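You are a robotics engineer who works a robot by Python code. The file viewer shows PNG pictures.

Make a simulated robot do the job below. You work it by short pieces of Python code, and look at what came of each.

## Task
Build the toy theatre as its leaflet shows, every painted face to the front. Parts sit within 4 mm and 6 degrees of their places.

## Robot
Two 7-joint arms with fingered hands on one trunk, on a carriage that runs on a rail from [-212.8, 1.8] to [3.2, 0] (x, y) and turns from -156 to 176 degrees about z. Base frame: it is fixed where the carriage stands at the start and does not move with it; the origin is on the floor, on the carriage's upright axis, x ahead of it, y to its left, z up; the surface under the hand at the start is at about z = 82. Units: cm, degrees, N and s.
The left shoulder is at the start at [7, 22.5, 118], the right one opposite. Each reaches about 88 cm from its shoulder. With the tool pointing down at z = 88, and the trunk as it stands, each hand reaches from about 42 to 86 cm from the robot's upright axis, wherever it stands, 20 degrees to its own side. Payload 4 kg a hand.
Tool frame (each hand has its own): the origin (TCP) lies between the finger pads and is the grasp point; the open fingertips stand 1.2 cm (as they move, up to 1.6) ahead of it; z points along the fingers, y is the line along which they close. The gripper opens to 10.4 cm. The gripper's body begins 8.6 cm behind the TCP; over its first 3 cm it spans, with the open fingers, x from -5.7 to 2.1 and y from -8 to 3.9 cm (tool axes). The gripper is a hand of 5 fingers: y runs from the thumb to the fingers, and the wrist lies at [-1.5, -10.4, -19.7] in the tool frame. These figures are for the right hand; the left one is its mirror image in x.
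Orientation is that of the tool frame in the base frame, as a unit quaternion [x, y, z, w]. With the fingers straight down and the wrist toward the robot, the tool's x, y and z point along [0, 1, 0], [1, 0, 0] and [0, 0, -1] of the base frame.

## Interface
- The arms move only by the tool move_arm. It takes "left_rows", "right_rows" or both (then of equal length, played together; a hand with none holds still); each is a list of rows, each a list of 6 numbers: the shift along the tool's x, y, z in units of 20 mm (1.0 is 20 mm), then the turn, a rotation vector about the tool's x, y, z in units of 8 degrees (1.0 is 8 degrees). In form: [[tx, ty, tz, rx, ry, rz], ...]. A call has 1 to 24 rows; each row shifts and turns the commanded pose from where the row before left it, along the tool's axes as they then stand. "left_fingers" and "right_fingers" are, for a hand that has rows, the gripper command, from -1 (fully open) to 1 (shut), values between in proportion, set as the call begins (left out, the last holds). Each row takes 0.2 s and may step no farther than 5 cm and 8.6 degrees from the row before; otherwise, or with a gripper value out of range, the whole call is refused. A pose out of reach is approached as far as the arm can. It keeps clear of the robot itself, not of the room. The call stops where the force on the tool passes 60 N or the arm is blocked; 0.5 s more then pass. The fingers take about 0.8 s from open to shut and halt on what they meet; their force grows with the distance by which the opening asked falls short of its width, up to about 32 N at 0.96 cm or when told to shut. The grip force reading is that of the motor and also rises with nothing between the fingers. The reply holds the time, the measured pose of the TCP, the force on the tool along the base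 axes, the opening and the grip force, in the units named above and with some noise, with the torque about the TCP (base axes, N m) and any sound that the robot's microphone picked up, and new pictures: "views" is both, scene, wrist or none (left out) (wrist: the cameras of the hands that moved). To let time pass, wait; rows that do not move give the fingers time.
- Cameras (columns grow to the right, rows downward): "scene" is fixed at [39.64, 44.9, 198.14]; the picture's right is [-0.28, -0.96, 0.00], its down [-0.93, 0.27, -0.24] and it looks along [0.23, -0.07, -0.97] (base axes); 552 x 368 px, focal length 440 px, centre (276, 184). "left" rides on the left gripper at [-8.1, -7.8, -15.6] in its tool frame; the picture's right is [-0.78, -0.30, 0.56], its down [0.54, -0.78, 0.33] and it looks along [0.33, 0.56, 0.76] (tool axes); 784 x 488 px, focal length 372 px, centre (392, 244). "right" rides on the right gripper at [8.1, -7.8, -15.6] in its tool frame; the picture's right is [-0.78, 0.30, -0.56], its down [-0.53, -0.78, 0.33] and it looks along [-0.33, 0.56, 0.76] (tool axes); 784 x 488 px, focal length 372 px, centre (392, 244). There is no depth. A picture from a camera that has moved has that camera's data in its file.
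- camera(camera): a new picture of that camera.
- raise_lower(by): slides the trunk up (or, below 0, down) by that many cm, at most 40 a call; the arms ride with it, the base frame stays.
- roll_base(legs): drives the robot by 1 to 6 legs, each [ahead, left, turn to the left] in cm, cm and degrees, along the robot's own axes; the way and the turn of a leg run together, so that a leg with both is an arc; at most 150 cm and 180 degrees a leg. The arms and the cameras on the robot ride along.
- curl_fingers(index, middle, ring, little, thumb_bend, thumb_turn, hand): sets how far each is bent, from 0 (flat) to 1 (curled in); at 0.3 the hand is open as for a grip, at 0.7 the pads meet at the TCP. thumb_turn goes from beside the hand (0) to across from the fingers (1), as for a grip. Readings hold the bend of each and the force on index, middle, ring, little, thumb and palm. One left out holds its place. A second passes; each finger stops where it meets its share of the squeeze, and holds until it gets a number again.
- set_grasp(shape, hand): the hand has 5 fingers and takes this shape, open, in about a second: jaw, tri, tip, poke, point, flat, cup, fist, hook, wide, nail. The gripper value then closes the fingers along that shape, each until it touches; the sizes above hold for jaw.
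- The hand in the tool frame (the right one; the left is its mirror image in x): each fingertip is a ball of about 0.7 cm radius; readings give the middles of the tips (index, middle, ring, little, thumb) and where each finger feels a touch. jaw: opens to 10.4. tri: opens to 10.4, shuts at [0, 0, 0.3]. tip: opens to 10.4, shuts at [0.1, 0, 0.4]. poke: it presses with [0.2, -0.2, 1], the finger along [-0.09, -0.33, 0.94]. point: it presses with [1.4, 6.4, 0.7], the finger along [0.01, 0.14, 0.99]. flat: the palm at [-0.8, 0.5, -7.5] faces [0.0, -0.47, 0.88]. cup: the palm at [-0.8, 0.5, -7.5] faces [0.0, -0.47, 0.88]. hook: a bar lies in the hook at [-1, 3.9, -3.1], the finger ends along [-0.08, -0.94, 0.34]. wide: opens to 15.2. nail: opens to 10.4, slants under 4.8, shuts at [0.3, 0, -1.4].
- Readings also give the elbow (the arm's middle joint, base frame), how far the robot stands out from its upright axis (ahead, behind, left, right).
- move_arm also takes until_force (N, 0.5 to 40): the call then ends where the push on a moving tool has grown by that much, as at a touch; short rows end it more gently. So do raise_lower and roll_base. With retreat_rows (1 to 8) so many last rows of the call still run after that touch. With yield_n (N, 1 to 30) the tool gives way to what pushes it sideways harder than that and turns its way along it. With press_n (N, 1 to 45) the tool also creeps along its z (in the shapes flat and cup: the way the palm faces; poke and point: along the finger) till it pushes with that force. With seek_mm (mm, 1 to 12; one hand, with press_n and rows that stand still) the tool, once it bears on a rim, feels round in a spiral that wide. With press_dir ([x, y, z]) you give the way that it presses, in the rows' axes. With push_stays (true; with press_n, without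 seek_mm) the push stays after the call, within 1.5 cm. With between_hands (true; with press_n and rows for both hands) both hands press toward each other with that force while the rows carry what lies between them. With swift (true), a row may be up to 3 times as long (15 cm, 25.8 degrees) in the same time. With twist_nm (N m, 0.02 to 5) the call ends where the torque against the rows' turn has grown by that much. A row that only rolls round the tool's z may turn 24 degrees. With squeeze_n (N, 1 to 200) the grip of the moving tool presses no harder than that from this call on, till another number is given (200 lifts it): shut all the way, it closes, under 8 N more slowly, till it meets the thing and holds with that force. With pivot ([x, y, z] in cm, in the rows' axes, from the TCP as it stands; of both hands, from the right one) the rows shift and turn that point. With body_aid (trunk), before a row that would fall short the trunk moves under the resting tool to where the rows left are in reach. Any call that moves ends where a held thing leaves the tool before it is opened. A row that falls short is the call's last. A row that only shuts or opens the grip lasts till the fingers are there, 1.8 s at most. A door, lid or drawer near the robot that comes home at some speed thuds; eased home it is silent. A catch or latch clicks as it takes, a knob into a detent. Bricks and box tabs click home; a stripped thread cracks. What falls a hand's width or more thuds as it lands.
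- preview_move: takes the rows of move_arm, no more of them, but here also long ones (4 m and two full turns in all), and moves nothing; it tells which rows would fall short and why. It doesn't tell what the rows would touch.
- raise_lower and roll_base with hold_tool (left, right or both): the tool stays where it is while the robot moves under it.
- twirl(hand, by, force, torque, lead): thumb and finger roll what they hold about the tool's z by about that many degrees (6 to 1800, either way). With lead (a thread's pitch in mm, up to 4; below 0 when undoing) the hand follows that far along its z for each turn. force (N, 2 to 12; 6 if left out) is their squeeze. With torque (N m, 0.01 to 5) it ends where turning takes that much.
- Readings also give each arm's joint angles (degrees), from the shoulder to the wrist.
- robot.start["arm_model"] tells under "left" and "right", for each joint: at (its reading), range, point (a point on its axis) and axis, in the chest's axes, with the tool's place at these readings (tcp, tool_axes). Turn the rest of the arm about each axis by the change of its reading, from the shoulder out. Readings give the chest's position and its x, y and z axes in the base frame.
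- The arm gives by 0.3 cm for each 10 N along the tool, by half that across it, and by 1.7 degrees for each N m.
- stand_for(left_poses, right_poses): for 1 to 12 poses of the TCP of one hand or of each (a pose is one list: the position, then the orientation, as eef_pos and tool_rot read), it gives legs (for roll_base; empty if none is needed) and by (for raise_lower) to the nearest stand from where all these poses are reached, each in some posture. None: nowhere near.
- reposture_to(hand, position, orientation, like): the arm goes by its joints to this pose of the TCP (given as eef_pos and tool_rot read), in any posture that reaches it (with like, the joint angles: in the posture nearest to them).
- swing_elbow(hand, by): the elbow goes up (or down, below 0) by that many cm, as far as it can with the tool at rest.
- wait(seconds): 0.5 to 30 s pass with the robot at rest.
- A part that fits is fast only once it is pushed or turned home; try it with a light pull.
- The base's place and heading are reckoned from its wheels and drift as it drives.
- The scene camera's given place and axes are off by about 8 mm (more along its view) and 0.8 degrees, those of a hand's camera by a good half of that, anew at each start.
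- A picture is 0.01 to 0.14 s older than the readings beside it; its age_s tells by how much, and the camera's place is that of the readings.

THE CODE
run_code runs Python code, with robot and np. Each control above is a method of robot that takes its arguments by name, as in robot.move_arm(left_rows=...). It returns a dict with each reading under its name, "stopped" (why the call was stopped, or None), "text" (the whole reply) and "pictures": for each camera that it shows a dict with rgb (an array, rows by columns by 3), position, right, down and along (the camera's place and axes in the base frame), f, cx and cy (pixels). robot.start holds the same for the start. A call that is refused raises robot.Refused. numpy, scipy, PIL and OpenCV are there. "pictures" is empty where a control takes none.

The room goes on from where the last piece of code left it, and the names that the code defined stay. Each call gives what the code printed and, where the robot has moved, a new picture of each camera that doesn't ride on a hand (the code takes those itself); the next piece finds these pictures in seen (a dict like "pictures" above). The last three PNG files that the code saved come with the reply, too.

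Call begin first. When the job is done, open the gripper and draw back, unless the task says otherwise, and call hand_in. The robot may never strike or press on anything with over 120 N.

Request:
begin()

```text
The code runs in /workdir/runs/start0.
clock: 0.0
left_eef_pos: [39.53, 48.46, 116.06]
left_tool_rot: [0.707, 0.707, 0.001, 0.0]
left_contact_force: [0.6, 0.8, 0.2]
left_moment: [-0.04, 0.01, 0.01]
left_finger_gap: 10.37
left_finger_force: 0.1
left_shape: jaw
left_bend: [0.3, 0.3, 0.3, 0.3, 0.3, 0.97]
left_finger forces: [0.0, 0.0, 0.0, 0.1, 0.0, 0.0]
left_fingertips: [[-0.59, 5.81, 0.16], [1.12, 5.92, 0.45], [2.84, 6.0, 0.03], [4.28, 5.75, -1.88], [-0.04, -5.89, 0.29]]
left_joint angles: [-0.5, 77.4, 46.9, 113.9, 84.3, -101.9, 14.8]
left_elbow: [8.36, 56.0, 112.02]
right_eef_pos: [52.02, -2.55, 114.27]
right_tool_rot: [0.707, 0.707, 0.001, -0.001]
right_contact_force: [0.1, 0.3, -0.2]
right_moment: [0.0, 0.01, 0.02]
right_finger_gap: 10.37
right_finger_force: 0.1
right_shape: jaw
right_bend: [0.3, 0.3, 0.3, 0.3, 0.3, 0.97]
right_finger forces: [0.0, 0.1, 0.0, 0.0, 0.0, 0.1]
right_fingertips: [[0.56, 5.85, 0.27], [-1.17, 5.87, 0.39], [-2.8, 5.96, -0.02], [-4.35, 5.68, -1.89], [-0.06, -5.93, 0.24]]
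right_joint angles: [99.9, 23.6, -72.8, 107.4, -112.3, 102.2, -102.4]
right_elbow: [38.02, -34.43, 124.28]
trunk travel left (down, up): [-67.5, 26.5]
robot x, y, heading: [0.06, -0.1, 0.1]
stands out: [59.6, 234.9, 62.5, 41.1]
chest position: [0.03, 0.02, 117.96]
chest axes: [[1.0, 0.0, 0.0], [0.0, 1.0, 0.0], [0.0, 0.0, 1.0]]
at 0 s; pictures: scene
```

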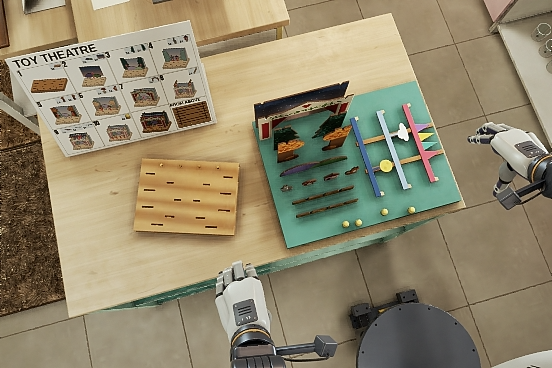

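```python
from PIL import Image
import numpy as np, json
print(robot.start.keys())
for k,v in robot.start.items():
    if k not in ('pictures','text'): print(k, v)
p=robot.start['pictures']
for k,v in p.items():
    print(k,{a:b for a,b in v.items() if a!='rgb'})
im=Image.fromarray(p['scene']['rgb'])
im.crop((0,10,230,170)).resize((1380,960),Image.LANCZOS).save('a.png')
im.crop((240,70,480,260)).resize((1440,1140),Image.LANCZOS).save('b.png')
```

```text
dict_keys(['stopped', 'text', 'clock', 'left_eef_pos', 'left_tool_rot', 'left_contact_force', 'left_moment', 'left_finger_gap', 'left_finger_force', 'left_shape', 'left_bend', 'left_finger forces', 'left_fingertips', 'left_joint angles', 'left_elbow', 'right_eef_pos', 'right_tool_rot', 'right_contact_force', 'right_moment', 'right_finger_gap', 'right_finger_force', 'right_shape', 'right_bend', 'right_finger forces', 'right_fingertips', 'right_joint angles', 'right_elbow', 'trunk travel left (down, up)', 'robot x, y, heading', 'stands out', 'chest position', 'chest axes', 'pictures', 'arm_model'])
stopped None
clock 0.0
left_eef_pos [39.53, 48.46, 116.06]
left_tool_rot [0.707, 0.707, 0.001, 0.0]
left_contact_force [0.6, 0.8, 0.2]
left_moment [-0.04, 0.01, 0.01]
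left_finger_gap 10.37
left_finger_force 0.1
left_shape jaw
left_bend [0.3, 0.3, 0.3, 0.3, 0.3, 0.97]
left_finger forces [0.0, 0.0, 0.0, 0.1, 0.0, 0.0]
left_fingertips [[-0.59, 5.81, 0.16], [1.12, 5.92, 0.45], [2.84, 6.0, 0.03], [4.28, 5.75, -1.88], [-0.04, -5.89, 0.29]]
left_joint angles [-0.5, 77.4, 46.9, 113.9, 84.3, -101.9, 14.8]
left_elbow [8.36, 56.0, 112.02]
right_eef_pos [52.02, -2.55, 114.27]
right_tool_rot [0.707, 0.707, 0.001, -0.001]
right_contact_force [0.1, 0.3, -0.2]
right_moment [0.0, 0.01, 0.02]
right_finger_gap 10.37
right_finger_force 0.1
right_shape jaw
right_bend [0.3, 0.3, 0.3, 0.3, 0.3, 0.97]
right_finger forces [0.0, 0.1, 0.0, 0.0, 0.0, 0.1]
right_fingertips [[0.56, 5.85, 0.27], [-1.17, 5.87, 0.39], [-2.8, 5.96, -0.02], [-4.35, 5.68, -1.89], [-0.06, -5.93, 0.24]]
right_joint angles [99.9, 23.6, -72.8, 107.4, -112.3, 102.2, -102.4]
right_elbow [38.02, -34.43, 124.28]
trunk travel left (down, up) [-67.5, 26.5]
robot x, y, heading [0.06, -0.1, 0.1]
stands out [59.6, 234.9, 62.5, 41.1]
chest position [0.03, 0.02, 117.96]
chest axes [[1.0, 0.0, 0.0], [0.0, 1.0, 0.0], [0.0, 0.0, 1.0]]
arm_model {'left': {'at': [-0.45, 77.41, 46.85, 113.9, 84.3, -101.91, 14.77], 'range': [[-66.0, 170.0], [-23.0, 147.0], [-147.0, 147.0], [2.0, 144.0], [-164.0, 164.0], [-115.0, 115.0], [-172.0, 172.0]], 'point': [[7.0, 15.5, 0.0], [7.0, 22.5, 0.0], [6.98, 32.45, -2.22], [8.32, 56.0, -6.0], [15.34, 55.35, 1.7], [29.07, 49.92, 17.67], [32.38, 49.91, 13.28]], 'axis': [[0.0, -1.0, 0.0], [1.0, 0.0, -0.0079], [0.0017, -0.9759, 0.218], [0.7243, -0.1491, -0.6732], [-0.6311, 0.2499, -0.7343], [-0.2044, -0.9668, -0.1534], [-0.6019, 0.0006, 0.7985]], 'slides': [False, False, False, False, False, False, False], 'tcp': [39.51, 48.4, -2.05], 'tool_axes': [[0.0008, 1.0, -0.0002], [1.0, -0.0008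, 0.0001], [0.0001, -0.0002, -1.0]]}, 'right': {'at': [99.9, 23.57, -72.76, 107.41, -112.34, 102.15, -102.35], 'range': [[-66.0, 170.0], [-23.0, 147.0], [-147.0, 147.0], [2.0, 144.0], [-164.0, 164.0], [-115.0, 115.0], [-172.0, 172.0]], 'point': [[7.0, -15.5, 0.0], [7.0, -22.5, 0.0], [16.21, -26.58, 1.61], [38.35, -34.35, 6.07], [40.68, -24.81, 9.6], [41.55, -4.03, 16.0], [44.86, -4.03, 11.6]], 'axis': [[0.0, -1.0, 0.0], [0.1719, 0.0, -0.9851], [0.9029, -0.3999, 0.1576], [-0.2809, -0.2716, 0.9205], [0.0403, 0.9549, 0.2941], [-0.7802, 0.2139, -0.5879], [0.6018, 0.0001, -0.7986]], 'slides': [False, False, False, False, False, False, False], 'tcp': [52.0, -2.53, -3.73], 'tool_axes': [[-0.0001, 1.0, 0.0001], [1.0, 0.0001, 0.0], [0.0, 0.0001, -1.0]]}}
scene {'position': array([ 39.64,  44.9 , 198.14]), 'right': array([-0.2817, -0.9595,  0.    ]), 'down': array([-0.9314,  0.2734, -0.2401]), 'along': array([ 0.2304, -0.0676, -0.9707]), 'f': 439.9, 'cx': 276.0, 'cy': 184.0, 'age_s': 0.028}
right {'position': array([ 44.15,   5.56, 129.8 ]), 'right': array([ 0.2964, -0.7762,  0.5564]), 'down': array([-0.7771, -0.5348, -0.332 ]), 'along': array([ 0.5553, -0.3339, -0.7617]), 'f': 371.8, 'cx': 392.0, 'cy': 244.0, 'age_s': 0.023}
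left {'position': array([ 31.74,  40.25, 131.59]), 'right': array([-0.2979, -0.7773, -0.5542]), 'down': array([-0.777 ,  0.5347, -0.3322]), 'along': array([ 0.5545,  0.3316, -0.7632]), 'f': 371.8, 'cx': 392.0, 'cy': 244.0, 'age_s': 0.048}
at 0 s; pictures: a.png, b.png
```

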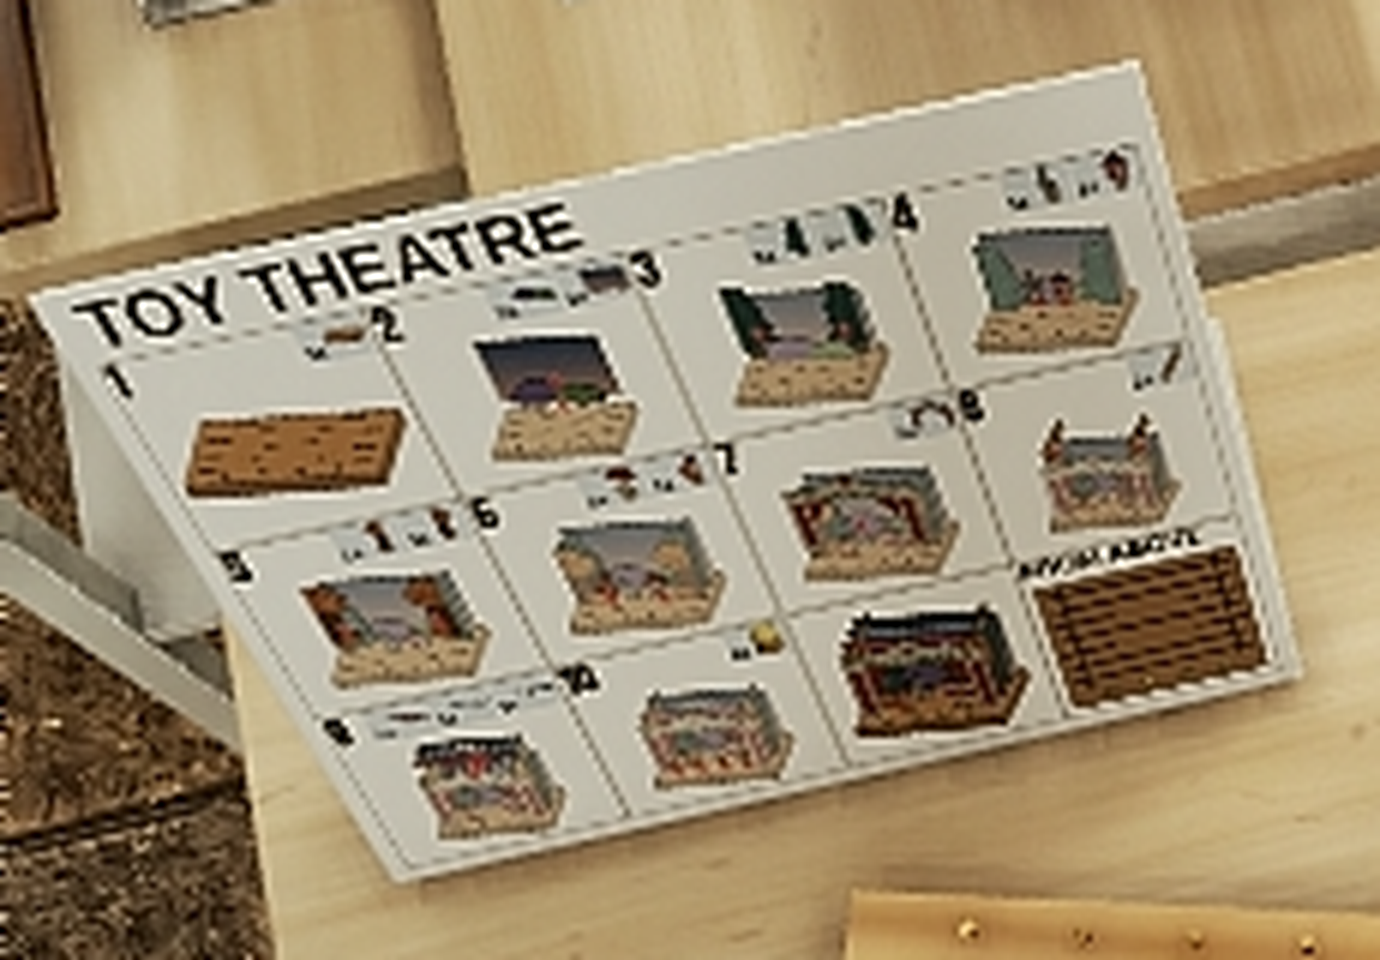

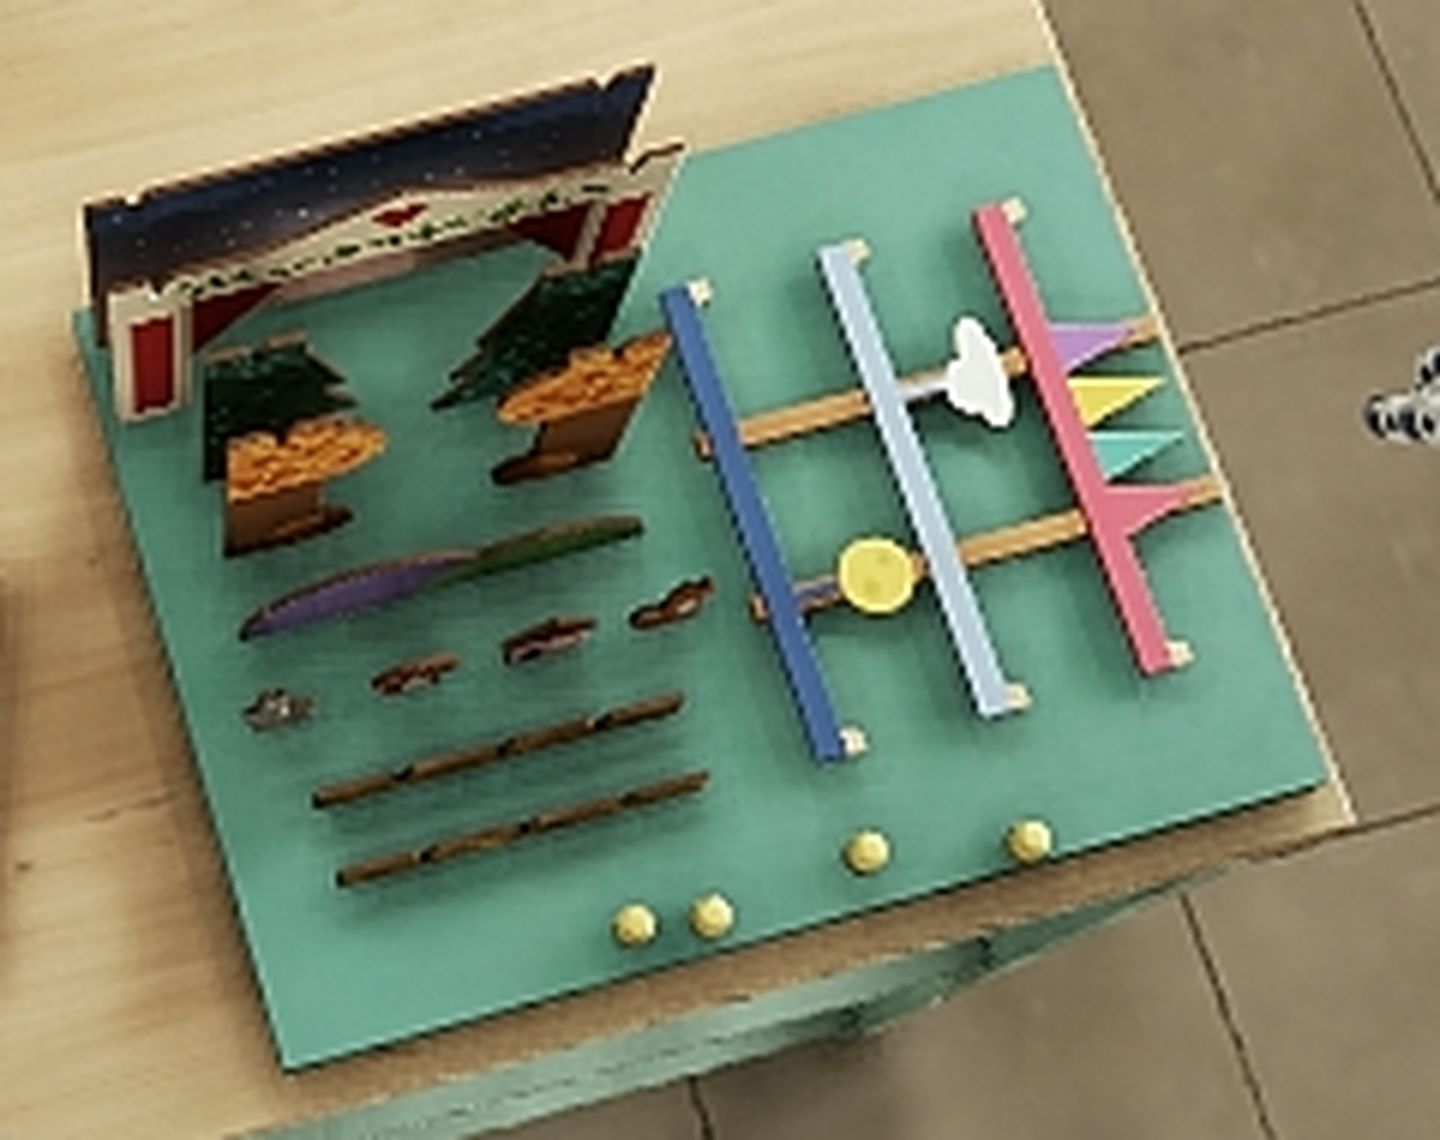

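```python
for k in ('left','right'):
    Image.fromarray(p[k]['rgb']).resize((1568,976),Image.LANCZOS).save(k+'.png')
import time
```

```text
at 0 s; pictures: left.png, right.png
```

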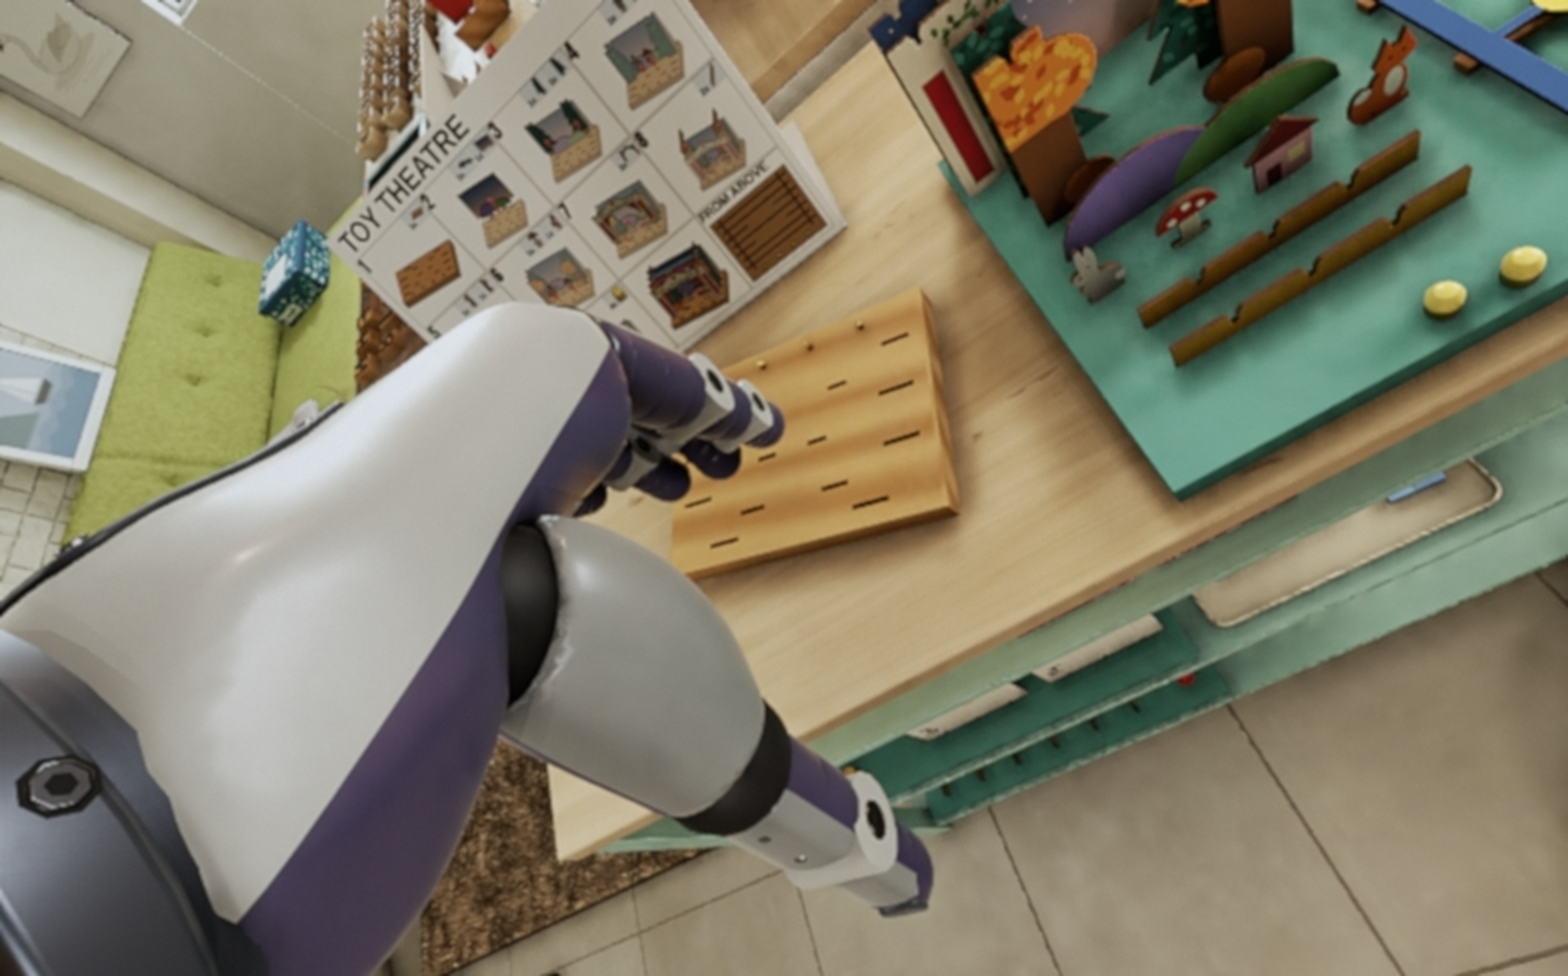

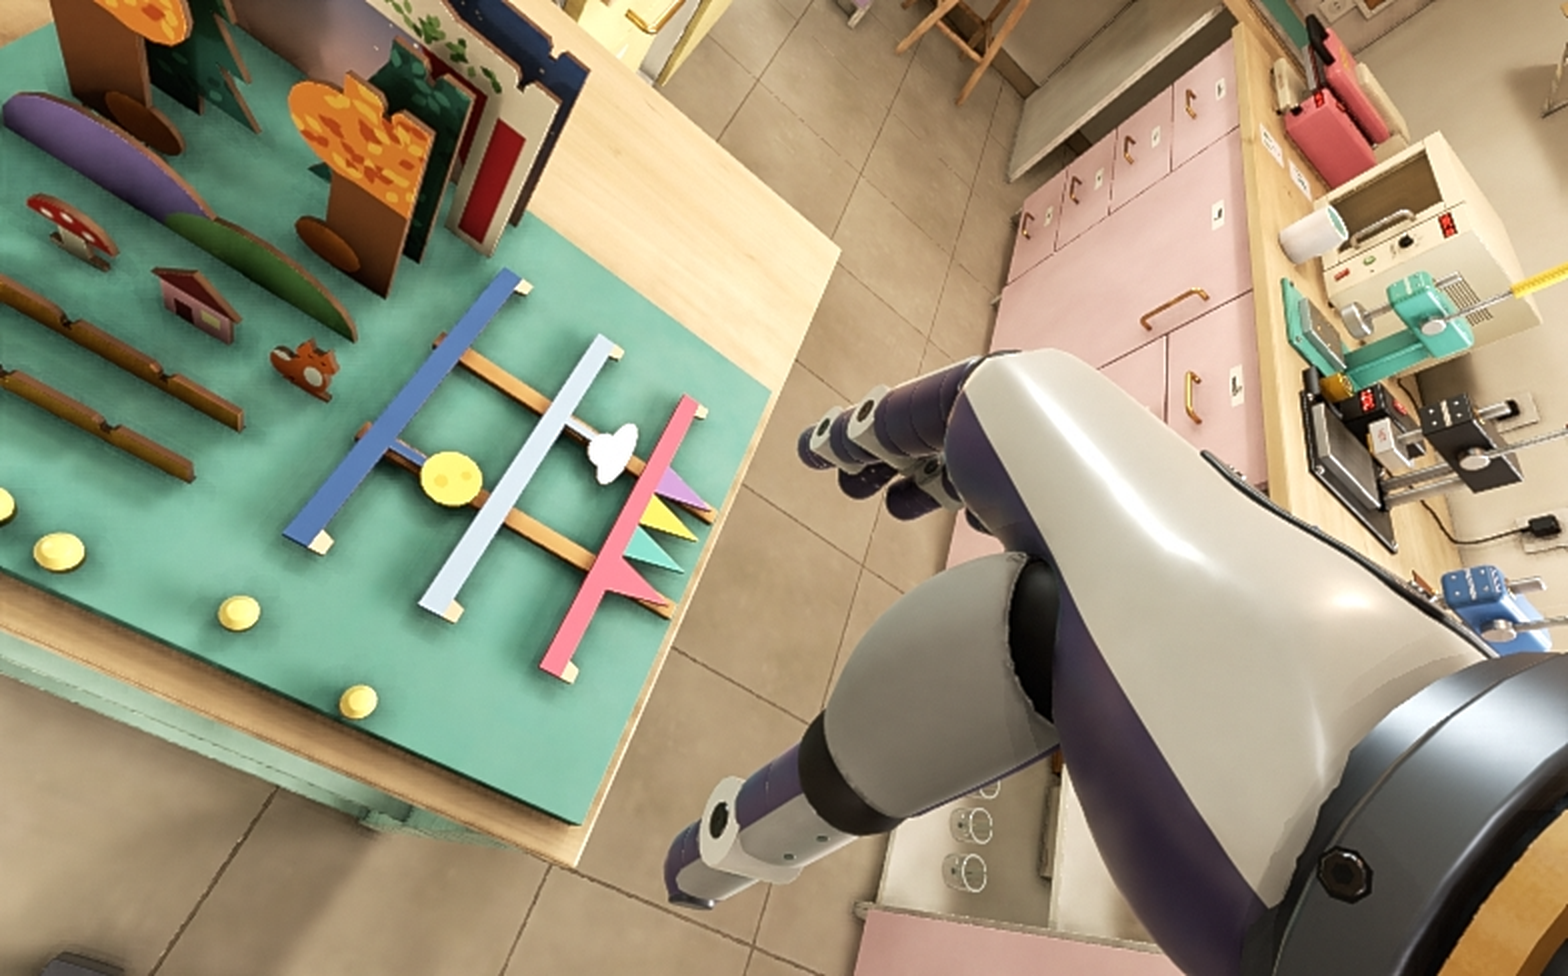

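```python
import numpy as np, cv2, pickle, os
from scipy.spatial.transform import Rotation as Ro, Slerp
from PIL import Image, ImageDraw
np.set_printoptions(precision=2,suppress=True,linewidth=160)
def ray(c,u,v):
    d=np.array(c['along'])+np.array(c['right'])*(u-c['cx'])/c['f']+np.array(c['down'])*(v-c['cy'])/c['f']
    return np.array(c['position'],float),d/np.linalg.norm(d)
def onz(c,u,v,z):
    o,d=ray(c,u,v); return o+d*(z-o[2])/d[2]
def onpl(c,u,v,p0,n):
    o,d=ray(c,u,v); n=np.array(n,float); return o+d*np.dot(np.array(p0)-o,n)/np.dot(d,n)
def proj(c,P):
    P=np.atleast_2d(np.array(P,float))-c['position']
    z=P@c['along']
    return np.stack([c['cx']+c['f']*(P@c['right'])/z,c['cy']+c['f']*(P@c['down'])/z],-1)
def tri(obs):
    A=np.zeros((3,3));b=np.zeros(3)
    for c,u,v in obs:
        o,d=ray(c,u,v);M=np.eye(3)-np.outer(d,d);A+=M;b+=M@o
    P=np.linalg.solve(A,b)
    return P,[float(np.round(np.linalg.norm(proj(c,P)[0]-[u,v]),1)) for c,u,v in obs]
S0=p['scene'];L0=p['left'];R0=p['right']
for n,(u,v) in dict(tFL=(68,316),tFR=(466,208),tBR=(391,13),bFL=(134,230),bFR=(234,235),bBR=(239,163),bBL=(142,158),lfBL=(66,157),lfBR=(217,123),mFL=(288,248),mFR=(461,199),mBR=(416,81),mBL=(252,123)).items():
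    print(n,onz(S0,u,v,82),onz(S0,u,v,84))
print(tri([(S0,288,248),(L0,1178/2,489/2)]))
print(tri([(S0,461,199),(R0,582/2,822/2)]))
print(tri([(S0,466,208),(R0,576/2,862/2)]))
print(tri([(S0,234,235),(L0,950/2,505/2)]))
print(tri([(S0,239,163),(L0,921/2,288/2)]))
print(tri([(S0,217,123),(L0,845/2,229/2)]))
print(tri([(S0,5,59),(L0,328/2,243/2)]))
```

```text
tFL [49.01 97.04 82.  ] [48.85 96.14 84.  ]
tFR [ 46.48 -10.24  82.  ] [46.36 -9.29 84.  ]
tBR [108.32 -11.32  82.  ] [107.13 -10.35  84.  ]
bFL [65.76 76.47 82.  ] [65.31 75.93 84.  ]
bFR [57.01 51.38 82.  ] [56.71 51.27 84.  ]
bBR [75.79 44.91 82.  ] [75.17 44.91 84.  ]
bBL [84.72 70.22 82.  ] [83.94 69.78 84.  ]
lfBL [90.91 90.3  82.  ] [90.03 89.52 84.  ]
lfBR [88.87 47.77 82.  ] [88.02 47.72 84.  ]
mFL [49.71 38.66 82.  ] [49.54 38.77 84.  ]
mFR [49.15 -9.89 82.  ] [48.99 -8.95 84.  ]
mBR [ 85.21 -10.6   82.  ] [84.43 -9.64 84.  ]
mBL [86.09 38.31 82.  ] [85.29 38.43 84.  ]
(array([49.42, 37.75, 84.49]), [4.1, 9.5])
(array([ 49.94, -12.24,  77.36]), [1.5, 3.6])
(array([ 47.64, -14.13,  74.1 ]), [2.5, 5.9])
(array([57.25, 50.48, 82.47]), [3.6, 6.3])
(array([75.36, 43.95, 83.7 ]), [3.5, 6.0])
(array([89.03, 46.94, 81.89]), [3.0, 4.5])
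(array([107.  ,  88.97, 107.71]), [3.1, 3.4])
at 0 s; pictures: none, as the robot has not moved
```

```python
ST=dict(robot.start)
LOG=[]
def upd(r):
    for k,v in r.items():
        if k not in('pictures',): ST[k]=v
    return r
def pose(h):
    return np.array(ST[h+'_eef_pos'],float),Ro.from_quat(ST[h+'_tool_rot']).as_matrix()
def rows_between(p0,R0,p1,R1,step=3.0,astep=7.0,n=None):
    rv=Ro.from_matrix(R0.T@R1).as_rotvec()
    if n is None: n=int(max(1,np.ceil(np.linalg.norm(p1-p0)/step),np.ceil(np.degrees(np.linalg.norm(rv))/astep)))
    rows=[];R=R0.copy();dR=Ro.from_rotvec(rv/n).as_matrix()
    for i in range(n):
        rows.append([float(x) for x in list(R.T@(p1-p0)/n/2)+list(np.degrees(rv)/n/8)]);R=R@dR
    return rows
def brief(h,r=None):
    r=r or ST
    print(h,'pos',np.array(r[h+'_eef_pos']),'F',r[h+'_contact_force'],'M',r[h+'_moment'],'gap',r[h+'_finger_gap'],'ff',r[h+'_finger forces'],'stop',r.get('stopped'))
def goto(h,P,R=None,step=3.0,astep=7.0,fingers=None,quiet=False,n=None,**kw):
    p0,R0=pose(h); P=np.array(P,float); R=R0 if R is None else R
    rows=rows_between(p0,R0,P,R,step,astep,n)
    for i in range(0,len(rows),24):
        a={h+'_rows':rows[i:i+24]}
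        if fingers is not None: a[h+'_fingers']=fingers
        r=upd(robot.move_arm(**a,**kw))
        if r['stopped']: break
    if not quiet:
        p1,R1=pose(h)
        print(h,'at',p1,'err',p1-P,'aerr %.1f'%np.degrees(np.linalg.norm(Ro.from_matrix(R1.T@R).as_rotvec())),'F',r[h+'_contact_force'],'gap',r[h+'_finger_gap'],'stop',r['stopped'])
    return r
def prev(h,P,R=None):
    p0,R0=pose(h); R=R0 if R is None else R
    rows=rows_between(p0,R0,np.array(P,float),R,n=12)
    r=robot.preview_move(**{h+'_rows':rows}); print(r['text']); return r
RD=np.array([[0,1,0],[1,0,0],[0,0,-1.]]).T
def Rz(a): return Ro.from_euler('z',a,degrees=True).as_matrix()
def Ry(a): return Ro.from_euler('y',a,degrees=True).as_matrix()
def Rx(a): return Ro.from_euler('x',a,degrees=True).as_matrix()
def ori(yaw=0,pitch=0,roll=0):
    # pitch>0: fingers point ahead; roll>0: fingers point to the left
    return Rz(yaw)@Rx(roll)@Ry(-pitch)@RD
# nominal camera mounts from the start data
CM={}
for h in('left','right'):
    P,R=pose(h);c=p[h]
    Rc=np.stack([c['right'],c['down'],c['along']],1)
    CM[h]=(R.T@(c['position']-P),R.T@Rc);print(h,CM[h])
PICS=[]
def snap(h,save=None,scale=2):
    r=upd(robot.camera(camera=h)); c=dict(r['pictures'][h]); c['h']=h
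    if h!='scene':
        c['tp'],c['tR']=pose(h); c['base']=list(ST['robot x, y, heading']); c['q']=list(ST[h+'_joint angles']); c['chest']=list(ST['chest position'])
    c['id']=len(PICS);PICS.append(c)
    if save:
        im=Image.fromarray(c['rgb']);im.resize((int(im.width*scale),int(im.height*scale)),Image.LANCZOS).save(save)
    return c
r=robot.camera(camera='left');print(r.keys());print(r['text'])
prev('left',[66,68,112],ori(0,15))
```

```text
left (array([ -8.19,  -7.77, -15.55]), array([[-0.78,  0.53,  0.33],
       [-0.3 , -0.78,  0.55],
       [ 0.55,  0.33,  0.76]]))
right (array([  8.15,  -7.87, -15.51]), array([[-0.77, -0.54, -0.34],
       [ 0.3 , -0.78,  0.56],
       [-0.56,  0.33,  0.76]]))
dict_keys(['stopped', 'text', 'taken', 'pictures'])
taken
every row is in reach
left fingertips at the last pose, as now bent (base frame): [[71.7, 67.3, 113.0], [71.8, 69.0, 112.9], [71.8, 70.7, 113.4], [71.0, 72.2, 115.1], [60.4, 67.9, 110.1]]
at 0 s; pictures: scene
```

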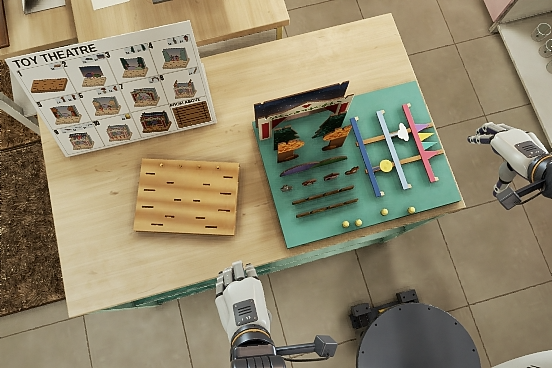

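```python
def campose(h,P,R):
    return P+R@CM[h][0],R@CM[h][1]
def where(h,P,R,X):
    o,Rc=campose(h,np.array(P,float),R)
    c=dict(position=o,right=Rc[:,0],down=Rc[:,1],along=Rc[:,2],f=371.8,cx=392,cy=244)
    return proj(c,X),o
LF=np.array([[90.9,90.3,82],[88.9,47.5,82],[107,89,107.7],[105,46.5,107.7]])
for P,R in [([72,76,108],ori(10,30)),([74,76,108],ori(20,35)),([74,78,108],ori(15,35,10))]:
    print(where('left',P,R,LF)); prev('left',P,R)
```

```text
(array([[ 452.19,  362.47],
       [ 916.7 ,  225.63],
       [ 360.42,  164.24],
       [ 722.45, -100.  ]]), array([ 59.14,  65.42, 117.58]))
left hand would fall short: row 11, 12 (row 11: joint 1, 5 at its end (1 is at the shoulder); short by 2.4 cm and 2.0 degrees; no clear posture reaches the last pose from here; with body_aid the robot looks for a place from which the rows are in reach)
left fingertips at the last pose, as now bent (base frame): [[77.2, 76.2, 110.5], [77.0, 77.9, 110.4], [76.6, 79.6, 110.8], [75.2, 80.8, 112.3], [67.1, 75.0, 104.7]]
(array([[ 482.47,  375.54],
       [1151.82,  303.49],
       [ 406.12,  159.12],
       [ 891.24, -159.12]]), array([ 62.44,  63.08, 116.28]))
left hand would fall short: row 12 (row 12: the arm is stretched; short by 2.2 cm and 2.0 degrees; no clear posture reaches the last pose from here; with body_aid the robot looks for a place from which the rows are in reach)
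left fingertips at the last pose, as now bent (base frame): [[78.8, 77.0, 110.9], [78.4, 78.7, 110.8], [77.7, 80.2, 111.2], [75.9, 81.2, 112.6], [69.5, 74.3, 104.3]]
(array([[ 521.52,  371.64],
       [1233.02,  140.95],
       [ 401.31,  167.27],
       [ 813.38, -240.89]]), array([ 61.7 ,  64.87, 114.74]))
left hand would fall short: row 12 (row 12: the arm is stretched; short by 3.9 cm and 3.0 degrees; no clear posture reaches the last pose from here; with body_aid the robot looks for a place from which the rows are in reach)
left fingertips at the last pose, as now bent (base frame): [[79.1, 78.1, 110.8], [78.8, 79.7, 111.0], [78.2, 81.3, 111.7], [76.6, 82.1, 113.3], [69.3, 77.3, 104.3]]
at 0 s; pictures: scene
```

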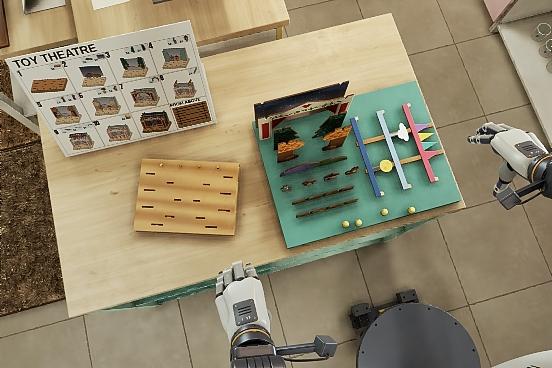

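```python
AM=robot.start['arm_model']
def fk(h,q,full=False):
    m=AM[h];R=np.eye(3);t=np.zeros(3);pts=[];axs=[]
    for i in range(7):
        a=np.array(m['axis'][i],float);a/=np.linalg.norm(a);pt=np.array(m['point'][i],float)
        pts.append(R@pt+t);axs.append(R@a)
        Ri=cv2.Rodrigues(a*np.radians(q[i]-m['at'][i]))[0]
        t=R@(pt-Ri@pt)+t;R=R@Ri
    P=R@np.array(m['tcp'])+t;Rt=R@np.array(m['tool_axes']).T
    return (P,Rt,np.array(pts),np.array(axs)) if full else (P,Rt)
def chest():
    return np.array(ST['chest position'],float),np.array(ST['chest axes'],float).T
def ik(h,P,R,q0,ch=None,it=80,marg=2):
    cp,cR=ch or chest()
    Pl=cR.T@(np.array(P,float)-cp);Rl=cR.T@R
    rg=np.array(AM[h]['range']);q=np.array(q0,float)
    for _ in range(it):
        p_,R_,pts,axs=fk(h,q,True)
        e=np.r_[Pl-p_,20*cv2.Rodrigues(Rl@R_.T)[0].ravel()]
        if np.linalg.norm(e)<0.02: break
        J=np.r_[np.cross(axs,p_-pts).T,20*axs.T]
        free=np.ones(7,bool)
        for k in range(3):
            Jf=J*free
            dq=np.degrees(Jf.T@np.linalg.solve(Jf@Jf.T+2*np.eye(6),e))
            bad=((q<=rg[:,0]+marg+1e-6)&(dq<0))|((q>=rg[:,1]-marg-1e-6)&(dq>0))
            if not bad.any():break
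            free&=~bad
        dq*=min(1,15/max(np.abs(dq).max(),1e-9))
        q=np.clip(q+dq,rg[:,0]+marg,rg[:,1]-marg)
    return q,float(np.linalg.norm(e))
def snap(h,save=None,scale=2):
    r=robot.camera(camera=h); c=dict(r['pictures'][h]); c['h']=h
    if h!='scene':
        c['tp'],c['tR']=pose(h); c['base']=list(ST['robot x, y, heading']); c['q']=list(ST[h+'_joint angles']); c['chest']=list(ST['chest position'])
    c['id']=len(PICS);PICS.append(c)
    if save:
        im=Image.fromarray(c['rgb']);im.resize((int(im.width*scale),int(im.height*scale)),Image.LANCZOS).save(save)
    return c
snap('left');snap('right');snap('scene')
goto('left',[66,68,112],ori(0,15))
c=snap('left','l.png')
print(ST['left_joint angles'],ST['chest position'])
cp,cR=chest();P,R=fk('left',ST['left_joint angles']);print(cp+cR@P)
```

```text
left at [ 66.29  67.88 111.7 ] err [ 0.29 -0.12 -0.3 ] aerr 0.3 F [0.1, -0.8, -0.5] gap 10.38 stop None
[-65.4, 124.0, 49.1, 25.3, 148.3, -53.0, -45.5] [-0.0, 0.02, 117.96]
[ 66.3   67.93 111.85]
at 4 s; pictures: scene, l.png
```

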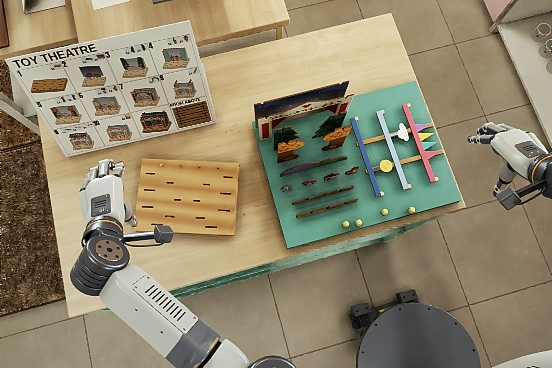

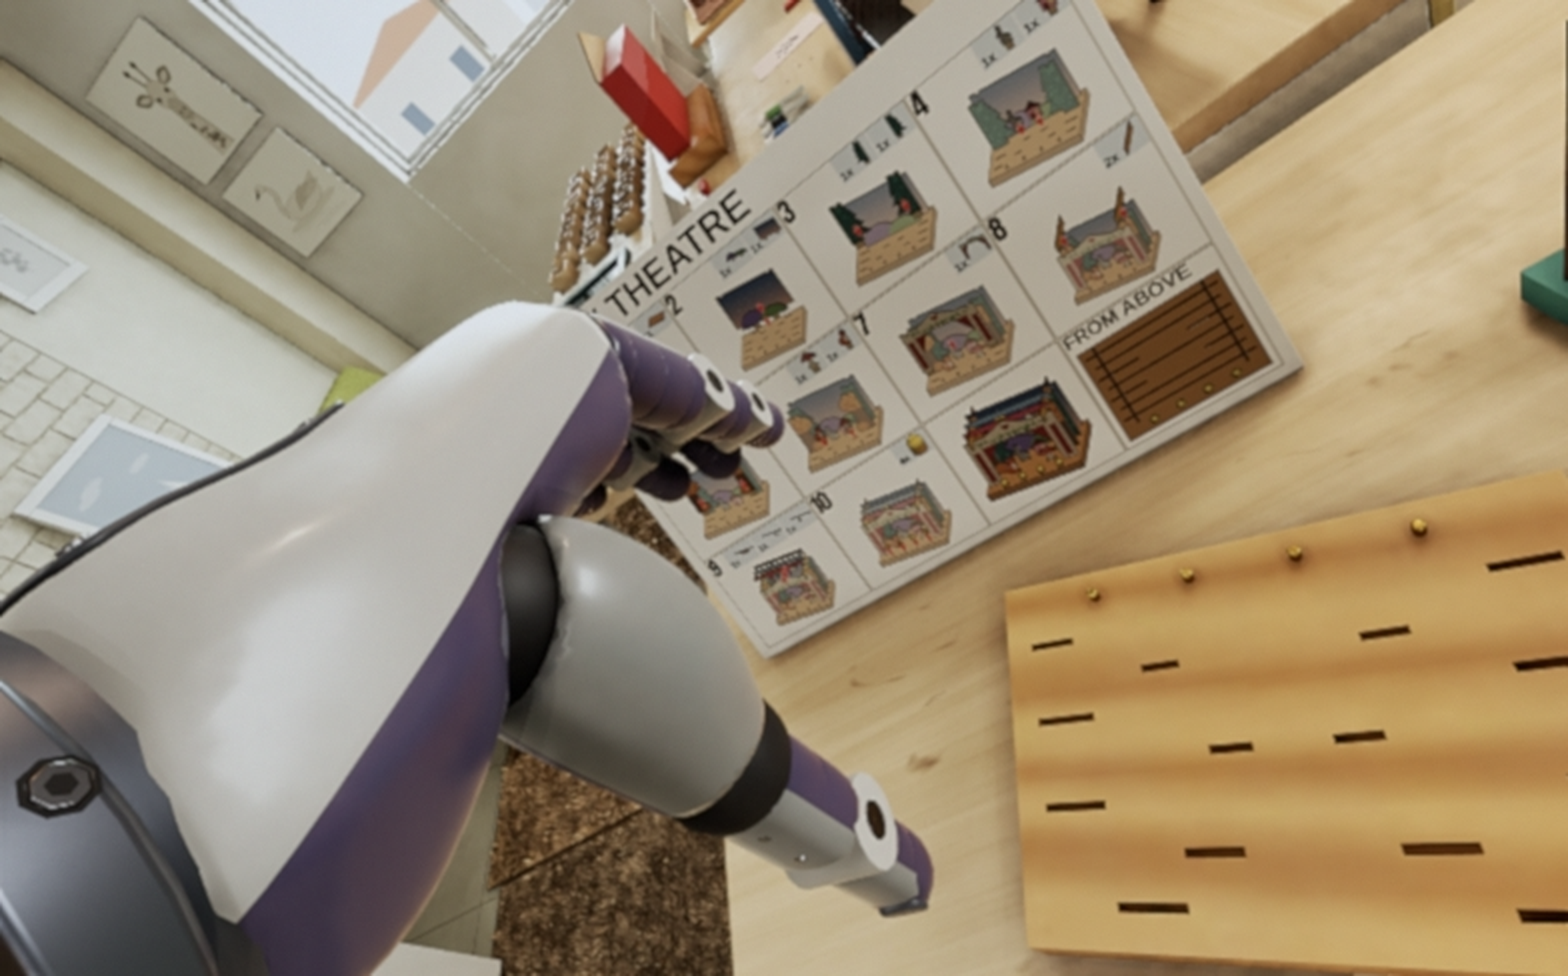

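```python
LV=[]
for P,R in [([62,70,104],ori(0,0)),([60,72,98],ori(15,-5,10)),([58,66,98],ori(25,0,-10)),([62,62,100],ori(40,10,0)),([58,60,106],ori(20,-10,-15)),([54,56,102],ori(0,15,0)),([52,48,106],ori(-20,10,0)),([56,46,110],ori(-10,0,-15)),([48,44,106],ori(-30,25,-10))]:
    r=robot.preview_move(left_rows=rows_between(*pose('left'),np.array(P,float),R,n=12))
    if 'every row' not in r['text']:
        print(P,r['text'][:200]);continue
    goto('left',P,R); upd(robot.wait(seconds=0.6)); LV.append(snap('left'))
def sheet(cs,name,cols=2,sc=1):
    ims=[Image.fromarray(c['rgb'] if isinstance(c,dict) else c) for c in cs]
    w,h=ims[0].size;w=int(w*sc);h=int(h*sc);rows=(len(ims)+cols-1)//cols
    S=Image.new('RGB',(w*cols,h*rows))
    for i,im in enumerate(ims): S.paste(im.resize((w,h),Image.LANCZOS),((i%cols)*w,(i//cols)*h))
    S.save(name)
sheet(LV,'a.png',3,0.7)
```

```text
[62, 70, 104] left hand would fall short: row 9, 11 (row 9: joint 1, 5 at its end (1 is at the shoulder); short by 0.8 cm and 1.0 degrees; the last pose is in reach with the trunk moved by 5.0 cm; with body_aid the
left at [59.8  72.25 98.16] err [-0.2   0.25  0.16] aerr 0.1 F [-0.5, -0.1, 0.0] gap 10.38 stop None
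left at [57.91 65.87 97.72] err [-0.09 -0.13 -0.28] aerr 0.2 F [0.3, -0.5, -0.4] gap 10.38 stop None
left at [ 62.11  61.79 100.32] err [ 0.11 -0.21  0.32] aerr 0.1 F [0.2, -0.7, 0.2] gap 10.38 stop None
left at [ 57.87  60.07 105.82] err [-0.13  0.07 -0.18] aerr 0.3 F [-0.3, 0.5, -0.2] gap 10.38 stop None
left at [ 54.02  56.02 101.98] err [ 0.02  0.02 -0.02] aerr 0.3 F [0.1, -0.1, -0.4] gap 10.38 stop None
left at [ 52.02  48.03 106.14] err [0.02 0.03 0.14] aerr 0.6 F [-0.2, -0.2, 1.5] gap 10.38 stop None
left at [ 56.09  45.97 110.1 ] err [ 0.09 -0.03  0.1 ] aerr 0.1 F [-0.4, -0.2, 1.1] gap 10.39 stop None
left at [ 47.84  44.03 105.8 ] err [-0.16  0.03 -0.2 ] aerr 0.1 F [0.6, 0.5, -0.6] gap 10.39 stop None
at 22 s; pictures: scene, a.png
```

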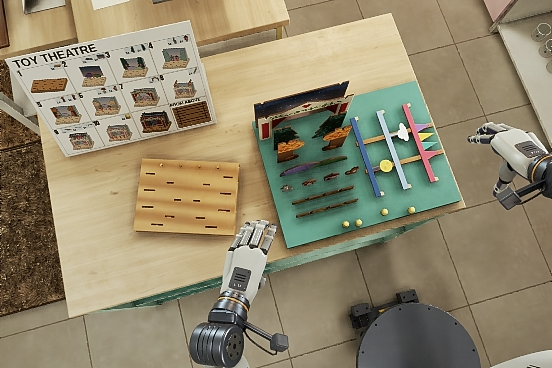

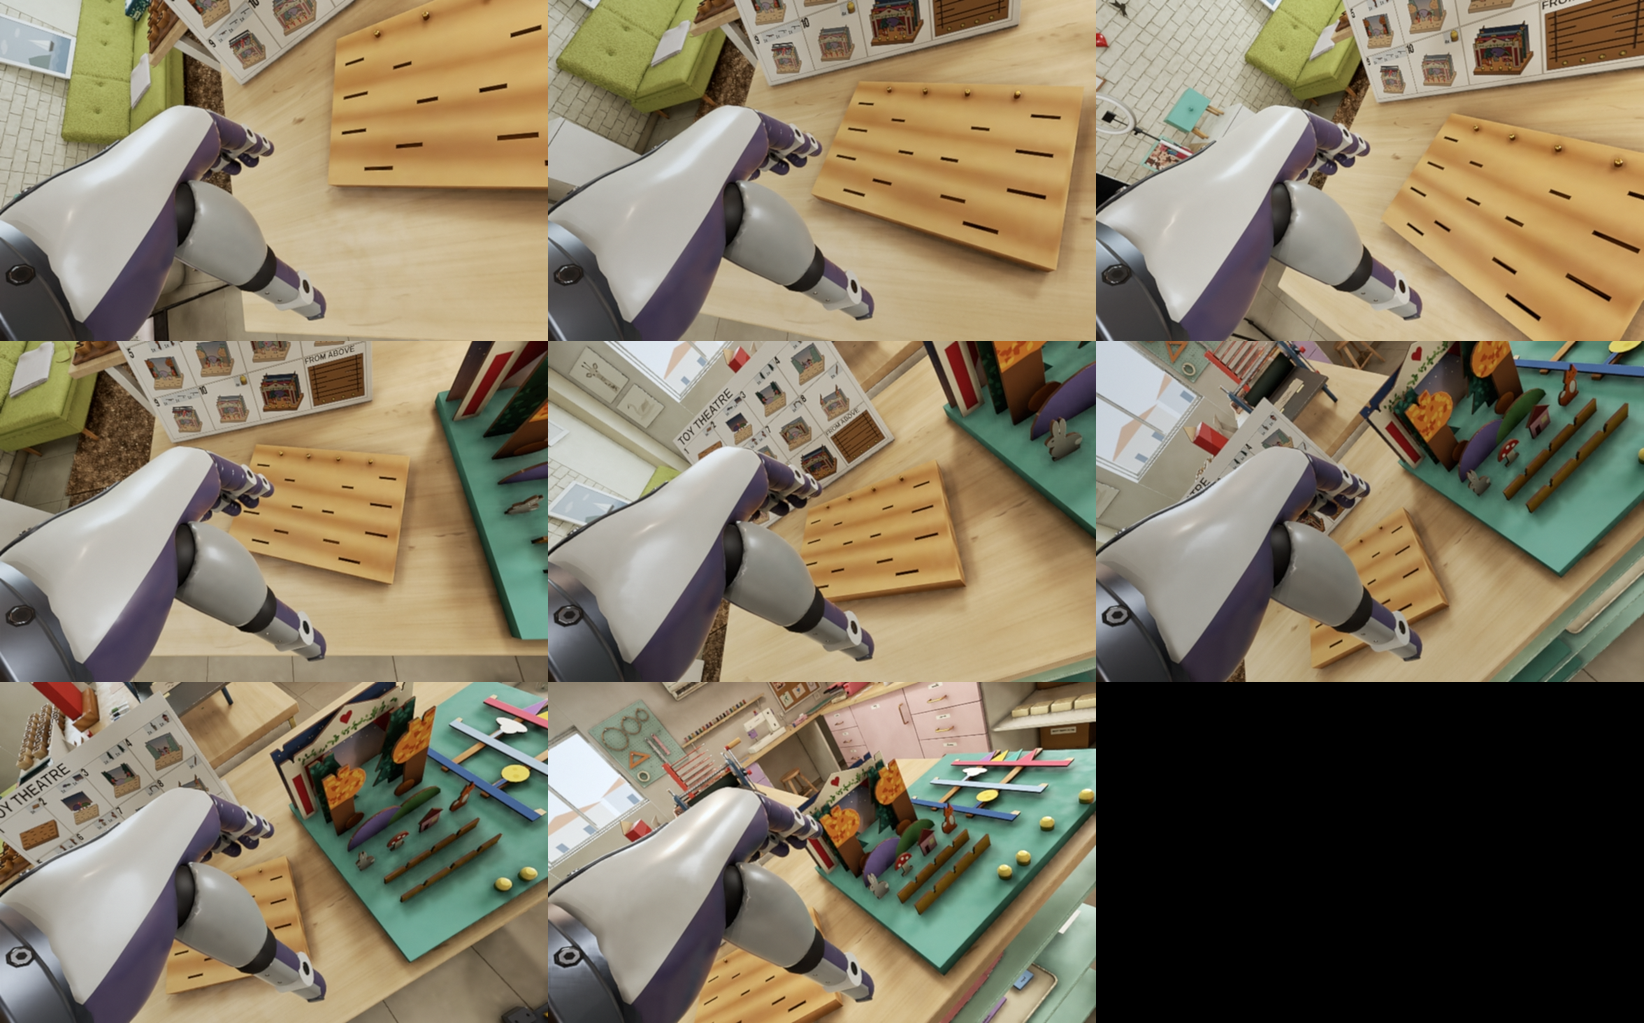

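```python
goto('left',[42,55,112],ori(20,0))
RV=[]
for P,R in [([52,5,106],ori(20,10)),([50,15,104],ori(30,25,10)),([52,22,106],ori(15,20,-10)),([55,12,110],ori(45,10,-10)),([62,2,110],ori(60,5,0)),([66,-5,106],ori(30,0,0)),([60,-8,102],ori(0,5,0)),([56,-6,100],ori(10,0,-15)),([48,5,100],ori(0,35,0)),([48,15,100],ori(10,40,0))]:
    r=robot.preview_move(right_rows=rows_between(*pose('right'),np.array(P,float),R,n=12))
    if 'every row' not in r['text']:
        print(P,r['text'][:200]);continue
    goto('right',P,R); upd(robot.wait(seconds=0.6)); print('   ',pose('right')[0]-P); RV.append(snap('right'))
sheet(RV,'a.png',3,0.7)
```

```text
left at [ 41.74  54.96 112.09] err [-0.26 -0.04  0.09] aerr 0.3 F [0.3, -0.6, -1.1] gap 10.39 stop None
right at [ 52.13   4.86 105.86] err [ 0.13 -0.14 -0.14] aerr 0.2 F [0.1, 0.0, 0.3] gap 10.36 stop None
    [ 0.12 -0.17 -0.12]
right at [ 49.89  15.32 104.04] err [-0.11  0.32  0.04] aerr 0.2 F [-0.4, -1.0, -0.6] gap 10.36 stop None
    [-0.06  0.29 -0.01]
right at [ 52.    21.94 106.07] err [ 0.   -0.06  0.07] aerr 0.4 F [-1.2, 0.1, -0.9] gap 10.36 stop None
    [ 0.02 -0.1   0.06]
right at [ 54.8   12.02 110.02] err [-0.2   0.02  0.02] aerr 0.5 F [1.5, -0.7, -0.4] gap 10.36 stop None
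    [-0.21 -0.03  0.06]
[62, 2, 110] right hand would fall short: row 10, 11, 12 (row 10: joint 7 at its end (1 is at the shoulder); short by 0.5 cm and 1.0 degrees; another posture of the arm reaches the last pose; with body_aid the rob
right at [ 66.19  -4.99 105.78] err [ 0.19  0.01 -0.22] aerr 0.4 F [0.0, -0.1, -0.2] gap 10.36 stop None
    [ 0.12 -0.05 -0.27]
right at [ 59.94  -7.94 102.26] err [-0.06  0.06  0.26] aerr 0.2 F [-0.3, -0.8, 0.5] gap 10.36 stop None
    [-0.09  0.03  0.26]
right at [56.07 -5.97 99.96] err [ 0.07  0.03 -0.04] aerr 0.6 F [0.6, -0.7, 1.0] gap 10.36 stop None
    [ 0.07  0.03 -0.04]
right at [48.08  5.05 99.97] err [ 0.08  0.05 -0.03] aerr 0.5 F [0.3, 0.2, -0.4] gap 10.36 stop None
    [ 0.1   0.   -0.04]
right at [47.76 15.14 99.92] err [-0.24  0.14 -0.08] aerr 0.3 F [0.0, 0.6, 0.0] gap 10.36 stop None
    [-0.33 -0.01 -0.14]
at 43 s; pictures: scene, a.png
```

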